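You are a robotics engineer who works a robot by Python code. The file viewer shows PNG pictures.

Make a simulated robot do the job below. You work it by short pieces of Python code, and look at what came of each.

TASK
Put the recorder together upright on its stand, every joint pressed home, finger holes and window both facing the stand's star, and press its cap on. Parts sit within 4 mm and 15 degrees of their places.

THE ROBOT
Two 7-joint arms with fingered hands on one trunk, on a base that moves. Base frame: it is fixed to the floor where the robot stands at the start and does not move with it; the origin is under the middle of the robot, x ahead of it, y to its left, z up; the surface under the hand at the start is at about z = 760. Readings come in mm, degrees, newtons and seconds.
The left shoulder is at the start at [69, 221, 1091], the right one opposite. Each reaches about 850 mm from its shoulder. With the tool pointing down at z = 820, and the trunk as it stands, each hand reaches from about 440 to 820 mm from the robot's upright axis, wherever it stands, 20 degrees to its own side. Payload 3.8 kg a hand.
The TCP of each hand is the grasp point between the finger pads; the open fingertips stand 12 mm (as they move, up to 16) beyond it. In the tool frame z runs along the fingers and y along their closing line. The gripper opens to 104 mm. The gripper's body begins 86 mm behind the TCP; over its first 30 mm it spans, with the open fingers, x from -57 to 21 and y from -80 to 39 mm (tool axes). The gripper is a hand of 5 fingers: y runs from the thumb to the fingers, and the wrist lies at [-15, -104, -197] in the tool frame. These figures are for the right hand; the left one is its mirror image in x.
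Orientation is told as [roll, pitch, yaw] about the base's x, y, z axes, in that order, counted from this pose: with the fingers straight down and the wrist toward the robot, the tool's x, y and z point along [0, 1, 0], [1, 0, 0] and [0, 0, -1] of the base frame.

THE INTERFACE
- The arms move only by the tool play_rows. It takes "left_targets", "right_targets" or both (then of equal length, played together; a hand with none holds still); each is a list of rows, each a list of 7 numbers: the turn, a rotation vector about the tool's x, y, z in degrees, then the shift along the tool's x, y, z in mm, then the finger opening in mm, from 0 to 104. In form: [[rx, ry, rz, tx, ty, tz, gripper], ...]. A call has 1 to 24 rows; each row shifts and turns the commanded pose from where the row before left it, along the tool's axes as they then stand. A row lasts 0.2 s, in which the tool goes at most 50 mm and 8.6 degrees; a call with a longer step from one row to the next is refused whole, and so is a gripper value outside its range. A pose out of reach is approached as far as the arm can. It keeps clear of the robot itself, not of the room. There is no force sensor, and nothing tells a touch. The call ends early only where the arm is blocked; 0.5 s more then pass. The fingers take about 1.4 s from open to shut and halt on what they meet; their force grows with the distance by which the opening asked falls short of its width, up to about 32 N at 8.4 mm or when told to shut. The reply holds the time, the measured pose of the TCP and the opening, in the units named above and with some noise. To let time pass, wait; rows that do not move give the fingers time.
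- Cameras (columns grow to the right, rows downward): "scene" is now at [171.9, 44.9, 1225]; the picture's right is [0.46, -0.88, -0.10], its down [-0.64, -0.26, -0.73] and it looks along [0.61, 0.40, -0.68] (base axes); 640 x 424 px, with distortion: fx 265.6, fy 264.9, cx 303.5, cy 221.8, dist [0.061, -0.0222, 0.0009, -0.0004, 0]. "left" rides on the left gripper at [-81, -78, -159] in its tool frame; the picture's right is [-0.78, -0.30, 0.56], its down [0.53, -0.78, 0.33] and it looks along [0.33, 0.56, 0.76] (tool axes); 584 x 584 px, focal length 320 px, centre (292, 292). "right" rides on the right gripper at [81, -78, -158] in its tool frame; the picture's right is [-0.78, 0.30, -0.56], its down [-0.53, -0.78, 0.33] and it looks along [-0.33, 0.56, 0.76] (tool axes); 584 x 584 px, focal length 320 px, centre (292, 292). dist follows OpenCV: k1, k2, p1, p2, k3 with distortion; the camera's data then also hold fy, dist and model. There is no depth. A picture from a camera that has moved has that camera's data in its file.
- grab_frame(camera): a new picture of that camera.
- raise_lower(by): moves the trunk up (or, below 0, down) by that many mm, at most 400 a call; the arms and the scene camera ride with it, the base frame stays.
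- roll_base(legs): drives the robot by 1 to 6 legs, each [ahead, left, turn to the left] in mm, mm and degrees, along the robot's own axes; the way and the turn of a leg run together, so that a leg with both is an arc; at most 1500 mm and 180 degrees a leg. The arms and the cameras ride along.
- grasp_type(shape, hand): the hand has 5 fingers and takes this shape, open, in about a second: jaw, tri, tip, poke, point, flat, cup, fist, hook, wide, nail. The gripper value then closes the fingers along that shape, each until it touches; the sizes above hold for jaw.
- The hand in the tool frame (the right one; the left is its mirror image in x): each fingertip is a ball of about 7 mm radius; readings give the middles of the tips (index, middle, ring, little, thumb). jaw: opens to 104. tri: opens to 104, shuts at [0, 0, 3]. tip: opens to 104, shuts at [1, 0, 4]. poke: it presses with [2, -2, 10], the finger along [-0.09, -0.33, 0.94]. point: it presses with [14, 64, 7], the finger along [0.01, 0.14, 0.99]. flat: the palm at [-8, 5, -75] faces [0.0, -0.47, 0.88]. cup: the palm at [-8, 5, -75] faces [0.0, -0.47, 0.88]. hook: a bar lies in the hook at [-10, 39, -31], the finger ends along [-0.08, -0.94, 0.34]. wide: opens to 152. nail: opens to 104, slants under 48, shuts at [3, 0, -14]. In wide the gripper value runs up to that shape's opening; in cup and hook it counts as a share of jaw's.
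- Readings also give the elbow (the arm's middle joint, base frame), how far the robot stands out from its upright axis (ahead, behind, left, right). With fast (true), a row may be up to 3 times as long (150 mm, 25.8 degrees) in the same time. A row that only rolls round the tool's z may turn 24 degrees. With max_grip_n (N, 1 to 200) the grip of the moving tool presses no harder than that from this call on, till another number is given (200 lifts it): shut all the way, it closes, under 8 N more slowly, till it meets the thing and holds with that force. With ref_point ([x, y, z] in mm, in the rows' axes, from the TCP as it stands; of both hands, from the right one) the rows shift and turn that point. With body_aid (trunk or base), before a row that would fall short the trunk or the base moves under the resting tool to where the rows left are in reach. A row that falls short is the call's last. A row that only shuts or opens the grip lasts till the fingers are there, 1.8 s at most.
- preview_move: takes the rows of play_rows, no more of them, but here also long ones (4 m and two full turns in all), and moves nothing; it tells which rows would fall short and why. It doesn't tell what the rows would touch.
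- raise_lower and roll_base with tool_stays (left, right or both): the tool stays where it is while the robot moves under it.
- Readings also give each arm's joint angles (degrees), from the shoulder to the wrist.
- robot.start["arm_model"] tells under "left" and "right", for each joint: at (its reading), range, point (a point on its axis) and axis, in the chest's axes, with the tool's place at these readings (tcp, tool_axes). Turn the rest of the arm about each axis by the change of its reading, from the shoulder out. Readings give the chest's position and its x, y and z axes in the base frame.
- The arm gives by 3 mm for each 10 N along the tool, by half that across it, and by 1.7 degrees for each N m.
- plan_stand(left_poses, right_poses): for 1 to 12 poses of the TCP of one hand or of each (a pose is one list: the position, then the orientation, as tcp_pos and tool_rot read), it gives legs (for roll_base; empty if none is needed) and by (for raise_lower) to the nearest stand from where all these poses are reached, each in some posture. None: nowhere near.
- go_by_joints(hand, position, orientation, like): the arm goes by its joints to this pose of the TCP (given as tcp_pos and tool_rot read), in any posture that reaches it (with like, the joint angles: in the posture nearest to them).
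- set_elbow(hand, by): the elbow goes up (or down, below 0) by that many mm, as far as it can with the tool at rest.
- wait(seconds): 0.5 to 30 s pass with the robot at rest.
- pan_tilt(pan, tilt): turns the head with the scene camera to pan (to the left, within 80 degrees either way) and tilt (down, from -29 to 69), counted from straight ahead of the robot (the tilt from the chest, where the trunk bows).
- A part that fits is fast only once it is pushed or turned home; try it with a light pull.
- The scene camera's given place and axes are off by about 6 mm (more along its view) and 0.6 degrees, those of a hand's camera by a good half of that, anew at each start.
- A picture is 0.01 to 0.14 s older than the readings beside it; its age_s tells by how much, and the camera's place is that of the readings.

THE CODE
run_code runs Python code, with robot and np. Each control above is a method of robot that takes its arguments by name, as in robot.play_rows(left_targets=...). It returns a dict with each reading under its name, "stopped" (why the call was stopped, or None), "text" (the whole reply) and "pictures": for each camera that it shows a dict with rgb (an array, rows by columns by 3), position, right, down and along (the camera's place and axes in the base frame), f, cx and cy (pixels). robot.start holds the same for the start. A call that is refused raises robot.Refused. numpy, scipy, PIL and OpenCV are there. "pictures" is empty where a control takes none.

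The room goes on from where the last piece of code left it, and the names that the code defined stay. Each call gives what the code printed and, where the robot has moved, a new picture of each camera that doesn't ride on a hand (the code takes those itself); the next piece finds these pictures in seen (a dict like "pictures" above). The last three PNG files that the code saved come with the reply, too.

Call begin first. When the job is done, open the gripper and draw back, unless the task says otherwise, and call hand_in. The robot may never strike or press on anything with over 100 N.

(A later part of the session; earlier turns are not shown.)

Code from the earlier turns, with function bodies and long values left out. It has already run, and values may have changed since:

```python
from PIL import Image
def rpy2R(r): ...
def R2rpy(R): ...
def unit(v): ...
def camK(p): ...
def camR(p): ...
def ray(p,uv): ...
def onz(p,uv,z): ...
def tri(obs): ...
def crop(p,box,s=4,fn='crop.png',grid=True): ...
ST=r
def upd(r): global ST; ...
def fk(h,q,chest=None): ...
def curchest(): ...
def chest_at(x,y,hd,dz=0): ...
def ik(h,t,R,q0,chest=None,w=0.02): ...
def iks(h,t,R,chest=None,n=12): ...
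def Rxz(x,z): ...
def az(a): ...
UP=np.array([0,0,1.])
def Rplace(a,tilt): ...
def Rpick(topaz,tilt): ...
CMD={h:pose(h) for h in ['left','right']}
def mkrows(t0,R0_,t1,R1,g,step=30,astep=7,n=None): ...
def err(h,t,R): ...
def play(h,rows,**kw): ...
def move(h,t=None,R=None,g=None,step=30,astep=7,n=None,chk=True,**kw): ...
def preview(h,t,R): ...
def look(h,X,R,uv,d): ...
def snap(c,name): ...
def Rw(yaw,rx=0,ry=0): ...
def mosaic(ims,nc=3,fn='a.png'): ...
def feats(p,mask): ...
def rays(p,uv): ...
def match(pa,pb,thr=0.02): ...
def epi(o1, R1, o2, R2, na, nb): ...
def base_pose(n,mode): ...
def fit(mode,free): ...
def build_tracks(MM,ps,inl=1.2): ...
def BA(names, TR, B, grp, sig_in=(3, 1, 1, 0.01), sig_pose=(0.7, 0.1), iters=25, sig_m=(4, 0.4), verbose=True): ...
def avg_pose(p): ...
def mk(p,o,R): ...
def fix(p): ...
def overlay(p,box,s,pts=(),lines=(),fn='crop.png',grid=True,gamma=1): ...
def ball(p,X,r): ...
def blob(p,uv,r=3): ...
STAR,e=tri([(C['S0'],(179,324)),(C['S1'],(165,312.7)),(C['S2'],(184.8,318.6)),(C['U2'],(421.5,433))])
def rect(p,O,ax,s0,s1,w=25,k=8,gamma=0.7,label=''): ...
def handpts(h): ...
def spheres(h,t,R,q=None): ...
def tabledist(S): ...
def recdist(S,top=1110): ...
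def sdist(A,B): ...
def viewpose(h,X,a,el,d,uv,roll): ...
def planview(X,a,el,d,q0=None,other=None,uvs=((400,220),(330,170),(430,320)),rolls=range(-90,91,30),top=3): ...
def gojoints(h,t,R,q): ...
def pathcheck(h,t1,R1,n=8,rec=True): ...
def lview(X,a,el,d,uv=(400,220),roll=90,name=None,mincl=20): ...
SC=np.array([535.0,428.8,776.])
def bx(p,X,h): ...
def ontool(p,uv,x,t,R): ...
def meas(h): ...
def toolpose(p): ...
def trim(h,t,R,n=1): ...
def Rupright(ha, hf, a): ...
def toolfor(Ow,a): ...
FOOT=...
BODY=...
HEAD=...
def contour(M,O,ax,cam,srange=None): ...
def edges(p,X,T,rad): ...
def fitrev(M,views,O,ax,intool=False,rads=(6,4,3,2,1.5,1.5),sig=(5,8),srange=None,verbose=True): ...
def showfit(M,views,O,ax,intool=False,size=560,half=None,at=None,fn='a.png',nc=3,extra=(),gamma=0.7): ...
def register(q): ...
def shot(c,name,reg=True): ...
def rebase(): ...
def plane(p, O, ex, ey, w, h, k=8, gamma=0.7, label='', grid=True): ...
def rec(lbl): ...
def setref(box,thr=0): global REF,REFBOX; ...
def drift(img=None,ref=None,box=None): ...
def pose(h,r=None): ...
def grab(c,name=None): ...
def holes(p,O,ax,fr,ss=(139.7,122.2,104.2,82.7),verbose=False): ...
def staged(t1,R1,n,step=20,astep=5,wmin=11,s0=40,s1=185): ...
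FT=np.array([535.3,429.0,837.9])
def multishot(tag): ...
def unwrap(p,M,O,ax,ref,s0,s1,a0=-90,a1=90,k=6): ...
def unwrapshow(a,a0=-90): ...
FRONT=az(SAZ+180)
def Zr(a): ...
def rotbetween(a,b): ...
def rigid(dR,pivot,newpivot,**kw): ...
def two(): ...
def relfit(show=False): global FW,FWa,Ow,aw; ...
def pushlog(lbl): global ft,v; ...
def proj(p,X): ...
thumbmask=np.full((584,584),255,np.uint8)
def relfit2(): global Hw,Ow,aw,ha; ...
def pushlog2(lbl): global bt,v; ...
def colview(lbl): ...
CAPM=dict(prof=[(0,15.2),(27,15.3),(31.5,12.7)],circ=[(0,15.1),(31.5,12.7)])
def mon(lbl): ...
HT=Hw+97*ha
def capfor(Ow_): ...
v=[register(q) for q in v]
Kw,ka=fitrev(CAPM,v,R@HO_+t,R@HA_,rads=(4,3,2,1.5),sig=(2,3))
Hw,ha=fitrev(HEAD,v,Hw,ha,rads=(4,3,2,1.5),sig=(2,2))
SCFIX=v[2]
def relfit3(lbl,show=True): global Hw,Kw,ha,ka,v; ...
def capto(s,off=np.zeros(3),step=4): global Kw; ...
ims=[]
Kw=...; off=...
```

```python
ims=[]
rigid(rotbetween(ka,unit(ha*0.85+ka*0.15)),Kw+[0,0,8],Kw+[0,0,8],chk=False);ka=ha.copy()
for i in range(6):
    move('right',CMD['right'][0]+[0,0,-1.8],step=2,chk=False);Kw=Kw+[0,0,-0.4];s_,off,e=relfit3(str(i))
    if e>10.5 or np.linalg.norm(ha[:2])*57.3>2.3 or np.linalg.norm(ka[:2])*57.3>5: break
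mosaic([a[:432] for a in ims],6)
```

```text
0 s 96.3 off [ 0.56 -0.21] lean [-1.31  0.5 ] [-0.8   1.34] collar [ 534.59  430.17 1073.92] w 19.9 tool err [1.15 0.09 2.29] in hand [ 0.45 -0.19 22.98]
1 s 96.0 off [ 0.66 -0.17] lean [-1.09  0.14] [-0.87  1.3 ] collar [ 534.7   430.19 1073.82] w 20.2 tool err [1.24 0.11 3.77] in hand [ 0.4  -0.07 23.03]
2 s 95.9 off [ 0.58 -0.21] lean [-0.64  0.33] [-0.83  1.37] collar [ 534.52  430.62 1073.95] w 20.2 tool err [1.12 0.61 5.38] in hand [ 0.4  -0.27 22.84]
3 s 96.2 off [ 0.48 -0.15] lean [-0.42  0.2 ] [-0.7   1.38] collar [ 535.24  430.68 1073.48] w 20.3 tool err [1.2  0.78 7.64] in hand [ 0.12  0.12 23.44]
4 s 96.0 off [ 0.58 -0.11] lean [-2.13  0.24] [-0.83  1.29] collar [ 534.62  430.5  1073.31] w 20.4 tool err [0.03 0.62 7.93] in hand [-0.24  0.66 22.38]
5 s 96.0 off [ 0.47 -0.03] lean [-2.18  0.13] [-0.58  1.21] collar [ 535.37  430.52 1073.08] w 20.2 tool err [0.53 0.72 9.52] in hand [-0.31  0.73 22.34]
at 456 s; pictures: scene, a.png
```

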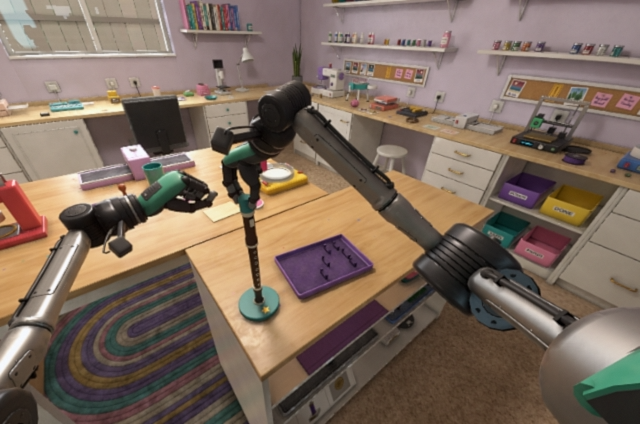

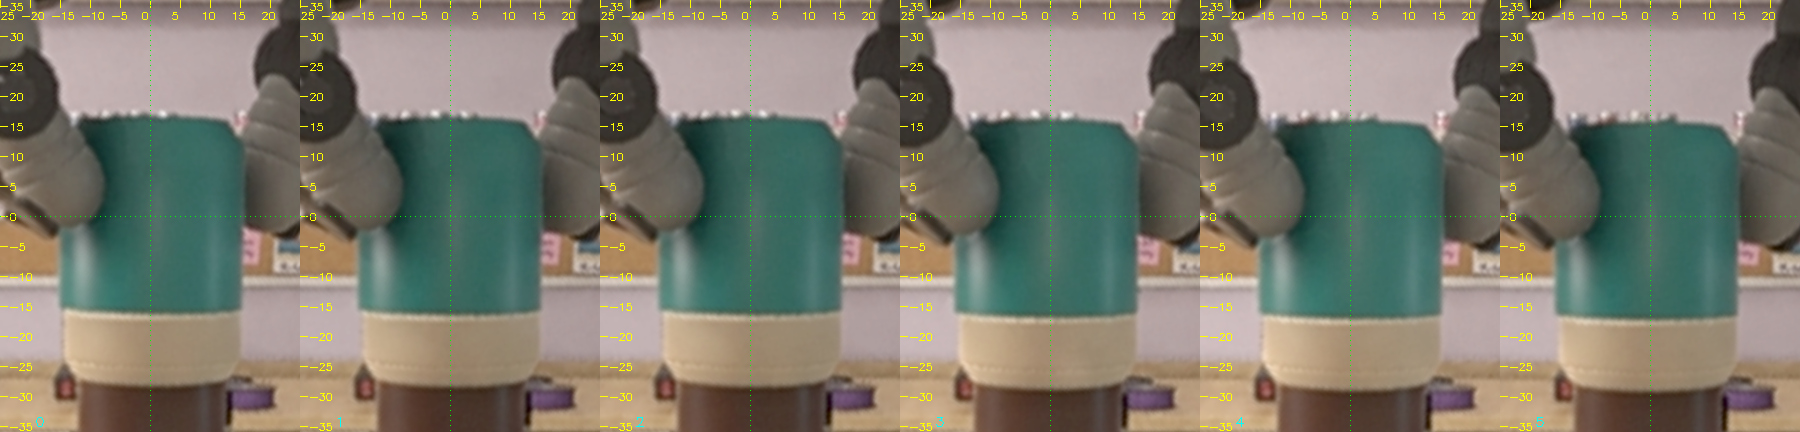

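```python
ims=[]
move('right',CMD['right'][0]+[0,0,4.5],step=1.5,chk=False);s_,off,e=relfit3('half')
move('right',CMD['right'][0]+[0,0,max(e-2.4,0)+0.7],step=1.5,chk=False,g=0,max_grip_n=15);s_,off,e=relfit3('unload')
zun=CMD['right'][0].copy()
for i in range(2):
    move('right',CMD['right'][0]+[0,0,2],step=1.5,chk=False);Kw=Kw+[0,0,1.5];Hw=Hw+[0,0,1];s_,off,e=relfit3('pull%d'%i)
mosaic([a[:432] for a in ims],4)
```

```text
half s 96.0 off [ 0.52 -0.12] lean [-1.15  0.05] [-0.72  1.29] collar [ 534.91  430.39 1073.27] w 20.6 tool err [1.01 0.44 5.68] in hand [ 0.22  0.1  22.79]
unload s 96.2 off [ 0.23 -0.53] lean [-0.6 -0.2] [-0.74  1.16] collar [ 534.28  429.88 1073.68] w 21.4 tool err [0.52 0.17 2.72] in hand [-0.16 -0.55 23.25]
pull0 s 95.5 off [ 0.16 -0.39] lean [-0.45 -0.15] [-0.71  0.88] collar [ 534.37  430.29 1075.56] w 21.4 tool err [0.84 0.36 1.9 ] in hand [ 0.31 -0.62 23.19]
pull1 s 96.0 off [ 0.07 -0.31] lean [ 0.01 -0.04] [-0.7   0.75] collar [ 534.    430.1  1077.79] w 21.4 tool err [0.6  0.35 2.97] in hand [ 0.35 -0.88 23.55]
at 461 s; pictures: scene, a.png
```

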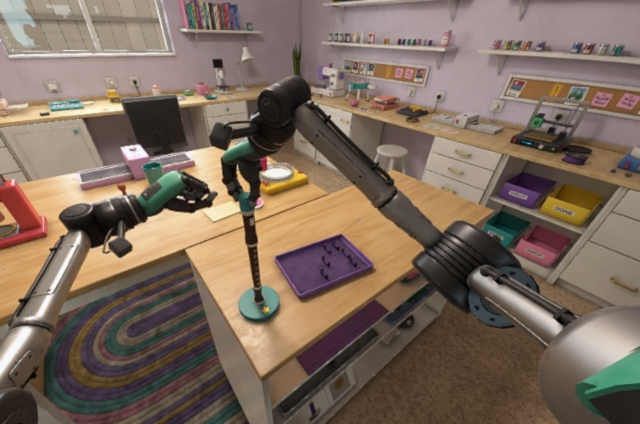

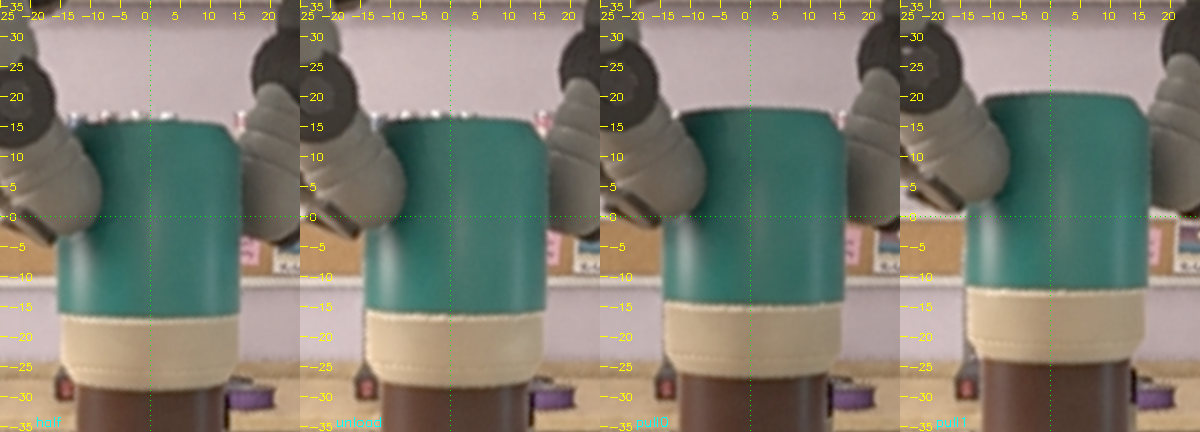

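```python
ims=[]
move('right',zun+[0.3,0,-3],step=1.5,chk=False);Kw=Kw-[0,0,4];Hw=Hw-[0,0,4];relfit3('down')
move('right',zun+[0.3,0,-0.7],step=1.5,chk=False)
move('right',g=60,chk=False);relfit3('open')
move('right',CMD['right'][0]+[0,0,55],step=10,chk=False);relfit3('away')
mosaic([a[:432] for a in ims],3)
move('right',CMD['right'][0]+[-20,-200,0],step=25,chk=False)
print(ST['right_tcp_pos'])
```

```text
down s 95.7 off [ 0.21 -0.34] lean [-0.52 -0.15] [-0.91  0.87] collar [ 533.78  430.97 1074.38] w 22.2 tool err [-0.1   0.9   5.81] in hand [ 0.43 -0.52 23.09]
open s 95.7 off [ 0.36 -0.53] lean [-0.54 -0.4 ] [-0.9  1.1] collar [ 533.81  430.66 1074.34] w 60.2 tool err [0.2  0.62 1.72] in hand [ 0.22 -0.61 21.39]
away s 95.9 off [ 0.26 -0.54] lean [-0.7   0.14] [-0.82  1.2 ] collar [ 534.02  430.36 1074.12] w 60.2 tool err [-0.16  1.9   2.95] in hand [ 1.13 -2.22 77.59]
[514.5, 232.3, 1150.7]
at 470 s; pictures: scene, a.png
```

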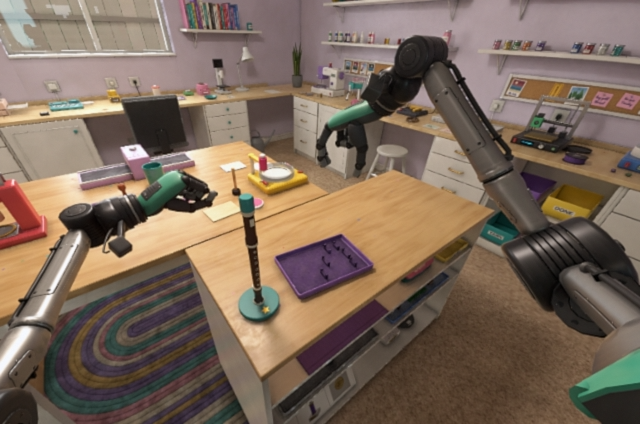

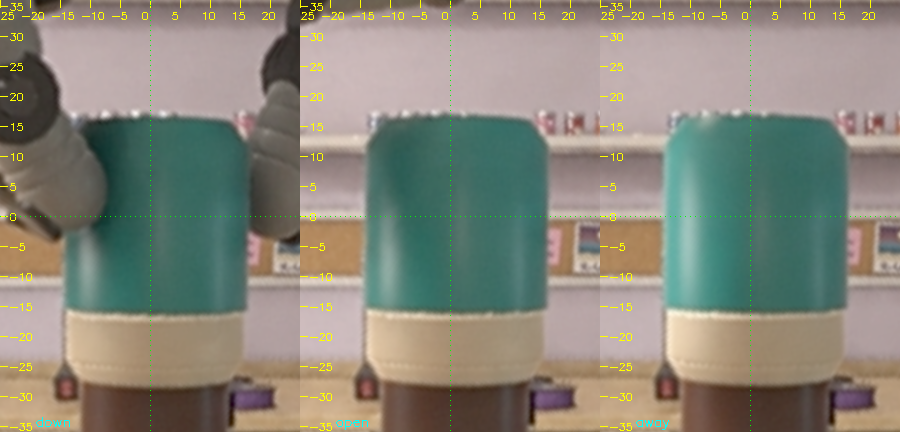

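```python
vs=[]
for i,(X,a,el,d,uv,ro) in enumerate([(SC+[0,0,150],120,8,330,(400,220),80),(SC+[0,0,150],150,20,330,(400,220),80),(SC+[0,0,160],180,28,330,(400,220),80)]):
    p=lview(X,a,el,d,uv,ro,mincl=40)
    if p is not None: vs.append(shot('left','E%d'%i))
Hw,ha=fitrev(HEAD,vs,Hw,ha,rads=(3,2,1.5),sig=(2,1),srange=[(0,95)])
FW,FWa=fitrev(FOOT,vs,SC,UP,rads=(3,2,1.5),sig=(2,1))
ax=unit(Hw-(FW+62*FWa));Ob=FW+62*FWa-14.3*ax;print('foot top',FW+62*FWa,'head bottom',Hw,'body visible length',np.linalg.norm(Hw-(FW+62*FWa)))
mosaic([plane(p,SC+[0,0,160],unit(np.cross(SC-p['position'],UP)),UP,65,195,3,label=str(np.round(np.degrees(np.arctan2(*(p['position']-SC)[[1,0]]))))) for p in vs],3)
p=vs[-1]
Image.fromarray(np.hstack([unwrapshow(unwrap(p,BODY,Ob,ax,FRONT,15,155)),unwrapshow(unwrap(p,HEAD,Hw,ha,FRONT,30,95))])).save('b.png')
mosaic([crop(q,bx(q,STAR,30),8,None) for q in vs],3,'c.png');print([proj(q,STAR) for q in vs])
```

```text
reg left 169 near 11 [-0.52 -0.29  0.78  0.03 -0.01  0.06]
ERR (array([-1.47, -0.75,  3.7 ]), array([-0.14, -0.54,  0.12]))
reg left 365 near 13 [-1.01 -0.43  1.02  0.    0.04  0.03]
reg left 414 near 15 [-0.47  0.07  1.21 -0.01  0.01  0.03]
fit n 463 med px 0.4 O [535.98 429.01 977.99] ax [ -0.9   0.4 100. ]
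fit n 468 med px 0.38 O [535.62 428.87 776.49] ax [  0.1  -0.2 100. ]
foot top [535.71 428.72 838.49] head bottom [535.98 429.01 977.99] body visible length 139.50555228757804
[array([502.15, 348.87]), array([485.67, 347.  ]), array([468.49, 352.7 ])]
at 480 s; pictures: scene, a.png, b.png, c.png
```

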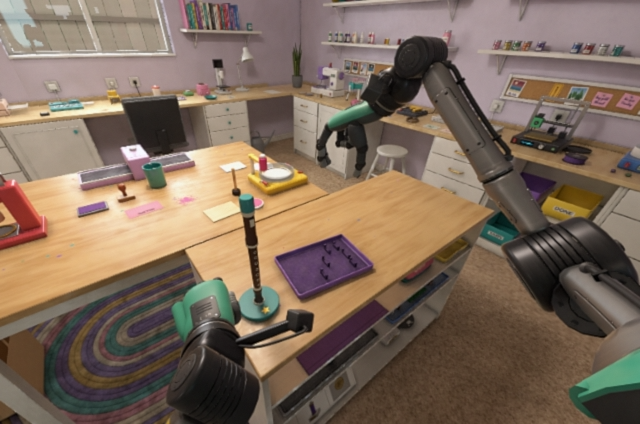

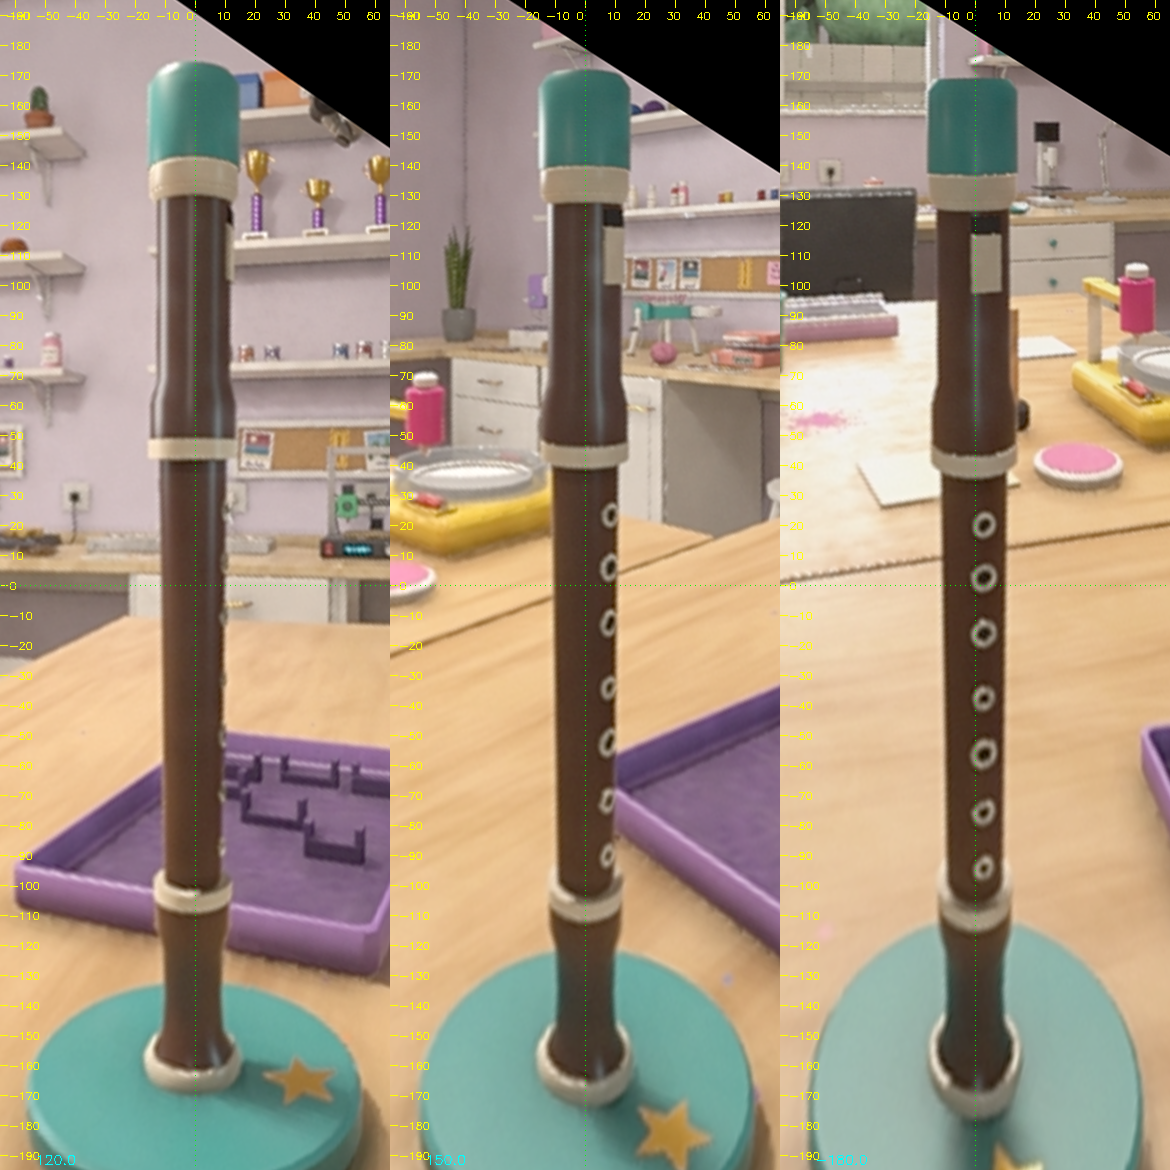

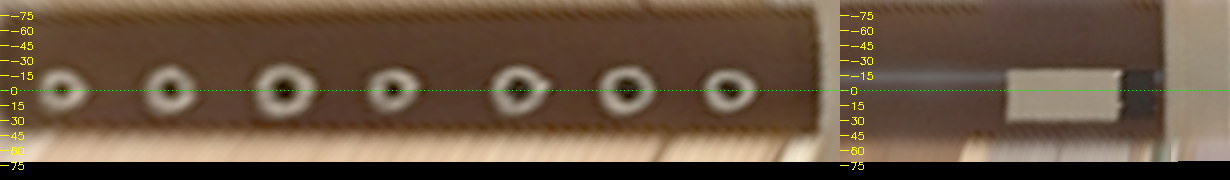

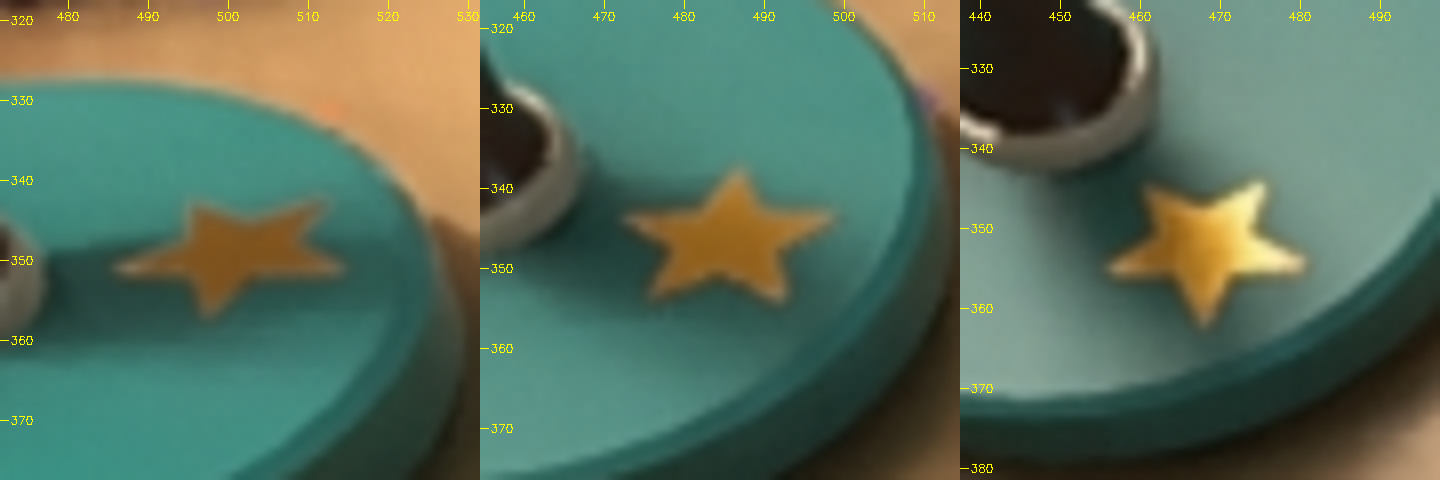

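```python
t,R=CMD['left'];t2=t+[-30,220,40];print(pathcheck('left',t2,R),preview('left',t2,R)['text'][:60]);move('left',t2,R)
r=upd(robot.grasp_type(shape='jaw',hand='left'))
move('right',g=104,chk=False)
r=upd(robot.wait(seconds=3));print(r['left_tcp_pos'],r['right_tcp_pos'],r['left_grip_width'],r['right_grip_width'])
p=grab('scene');crop(p,(190,180,390,340),5,'a.png',grid=False);
```

```text
(array([217.88, 162.61, 236.34]), np.float64(55.047171660461466), array([ 46.87,  79.37, -66.5 , 141.  ,   6.  , -63.4 ,  92.88])) left hand would fall short: row 4, 5, 6 (row 4: joint 4 at i
ERR (array([  14.85, -109.31,  -18.73]), array([-0.08, -0.13, -0.09]))
[358.1, 622.6, 993.3] [514.9, 232.3, 1149.8] 101.0 97.8
at 491 s; pictures: scene, a.png
```

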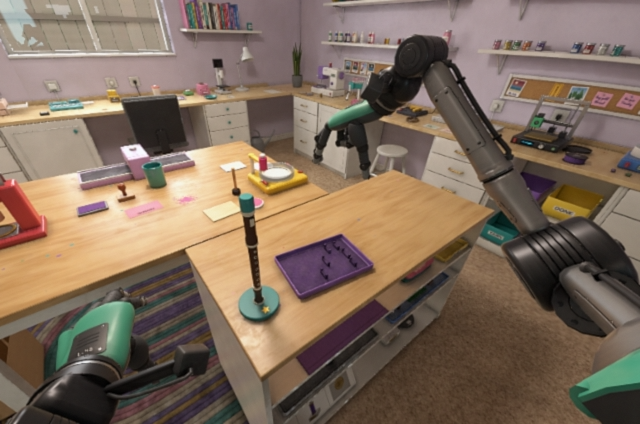

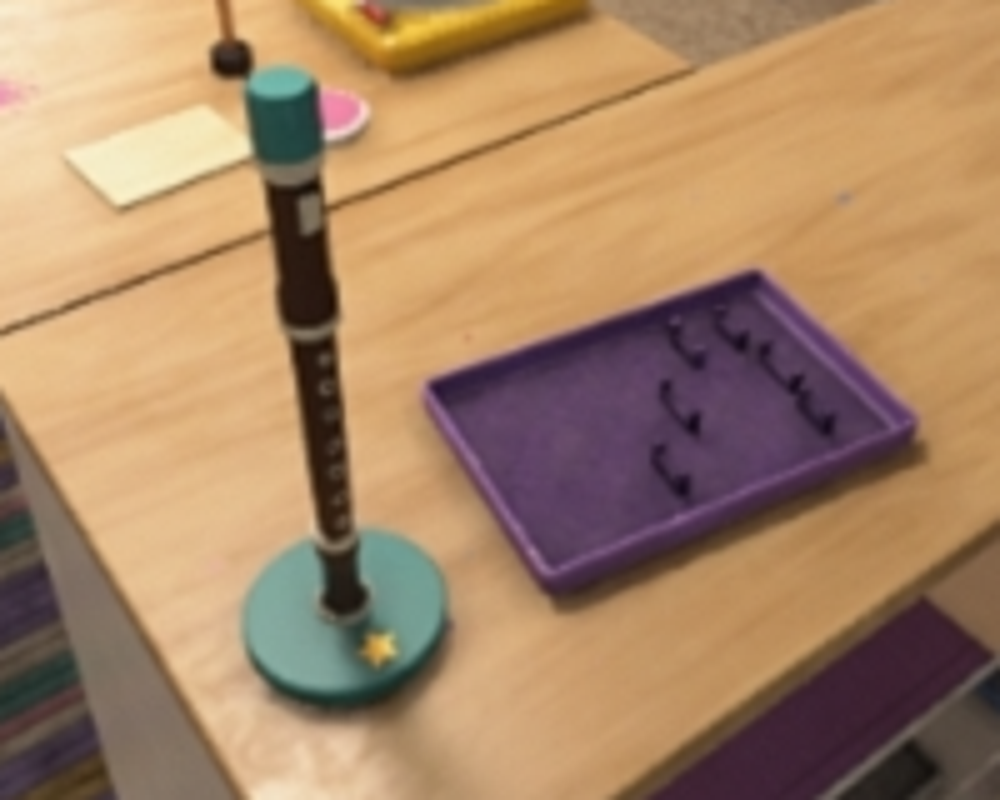

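Request:
hand_in()

```text
Handed in.
```

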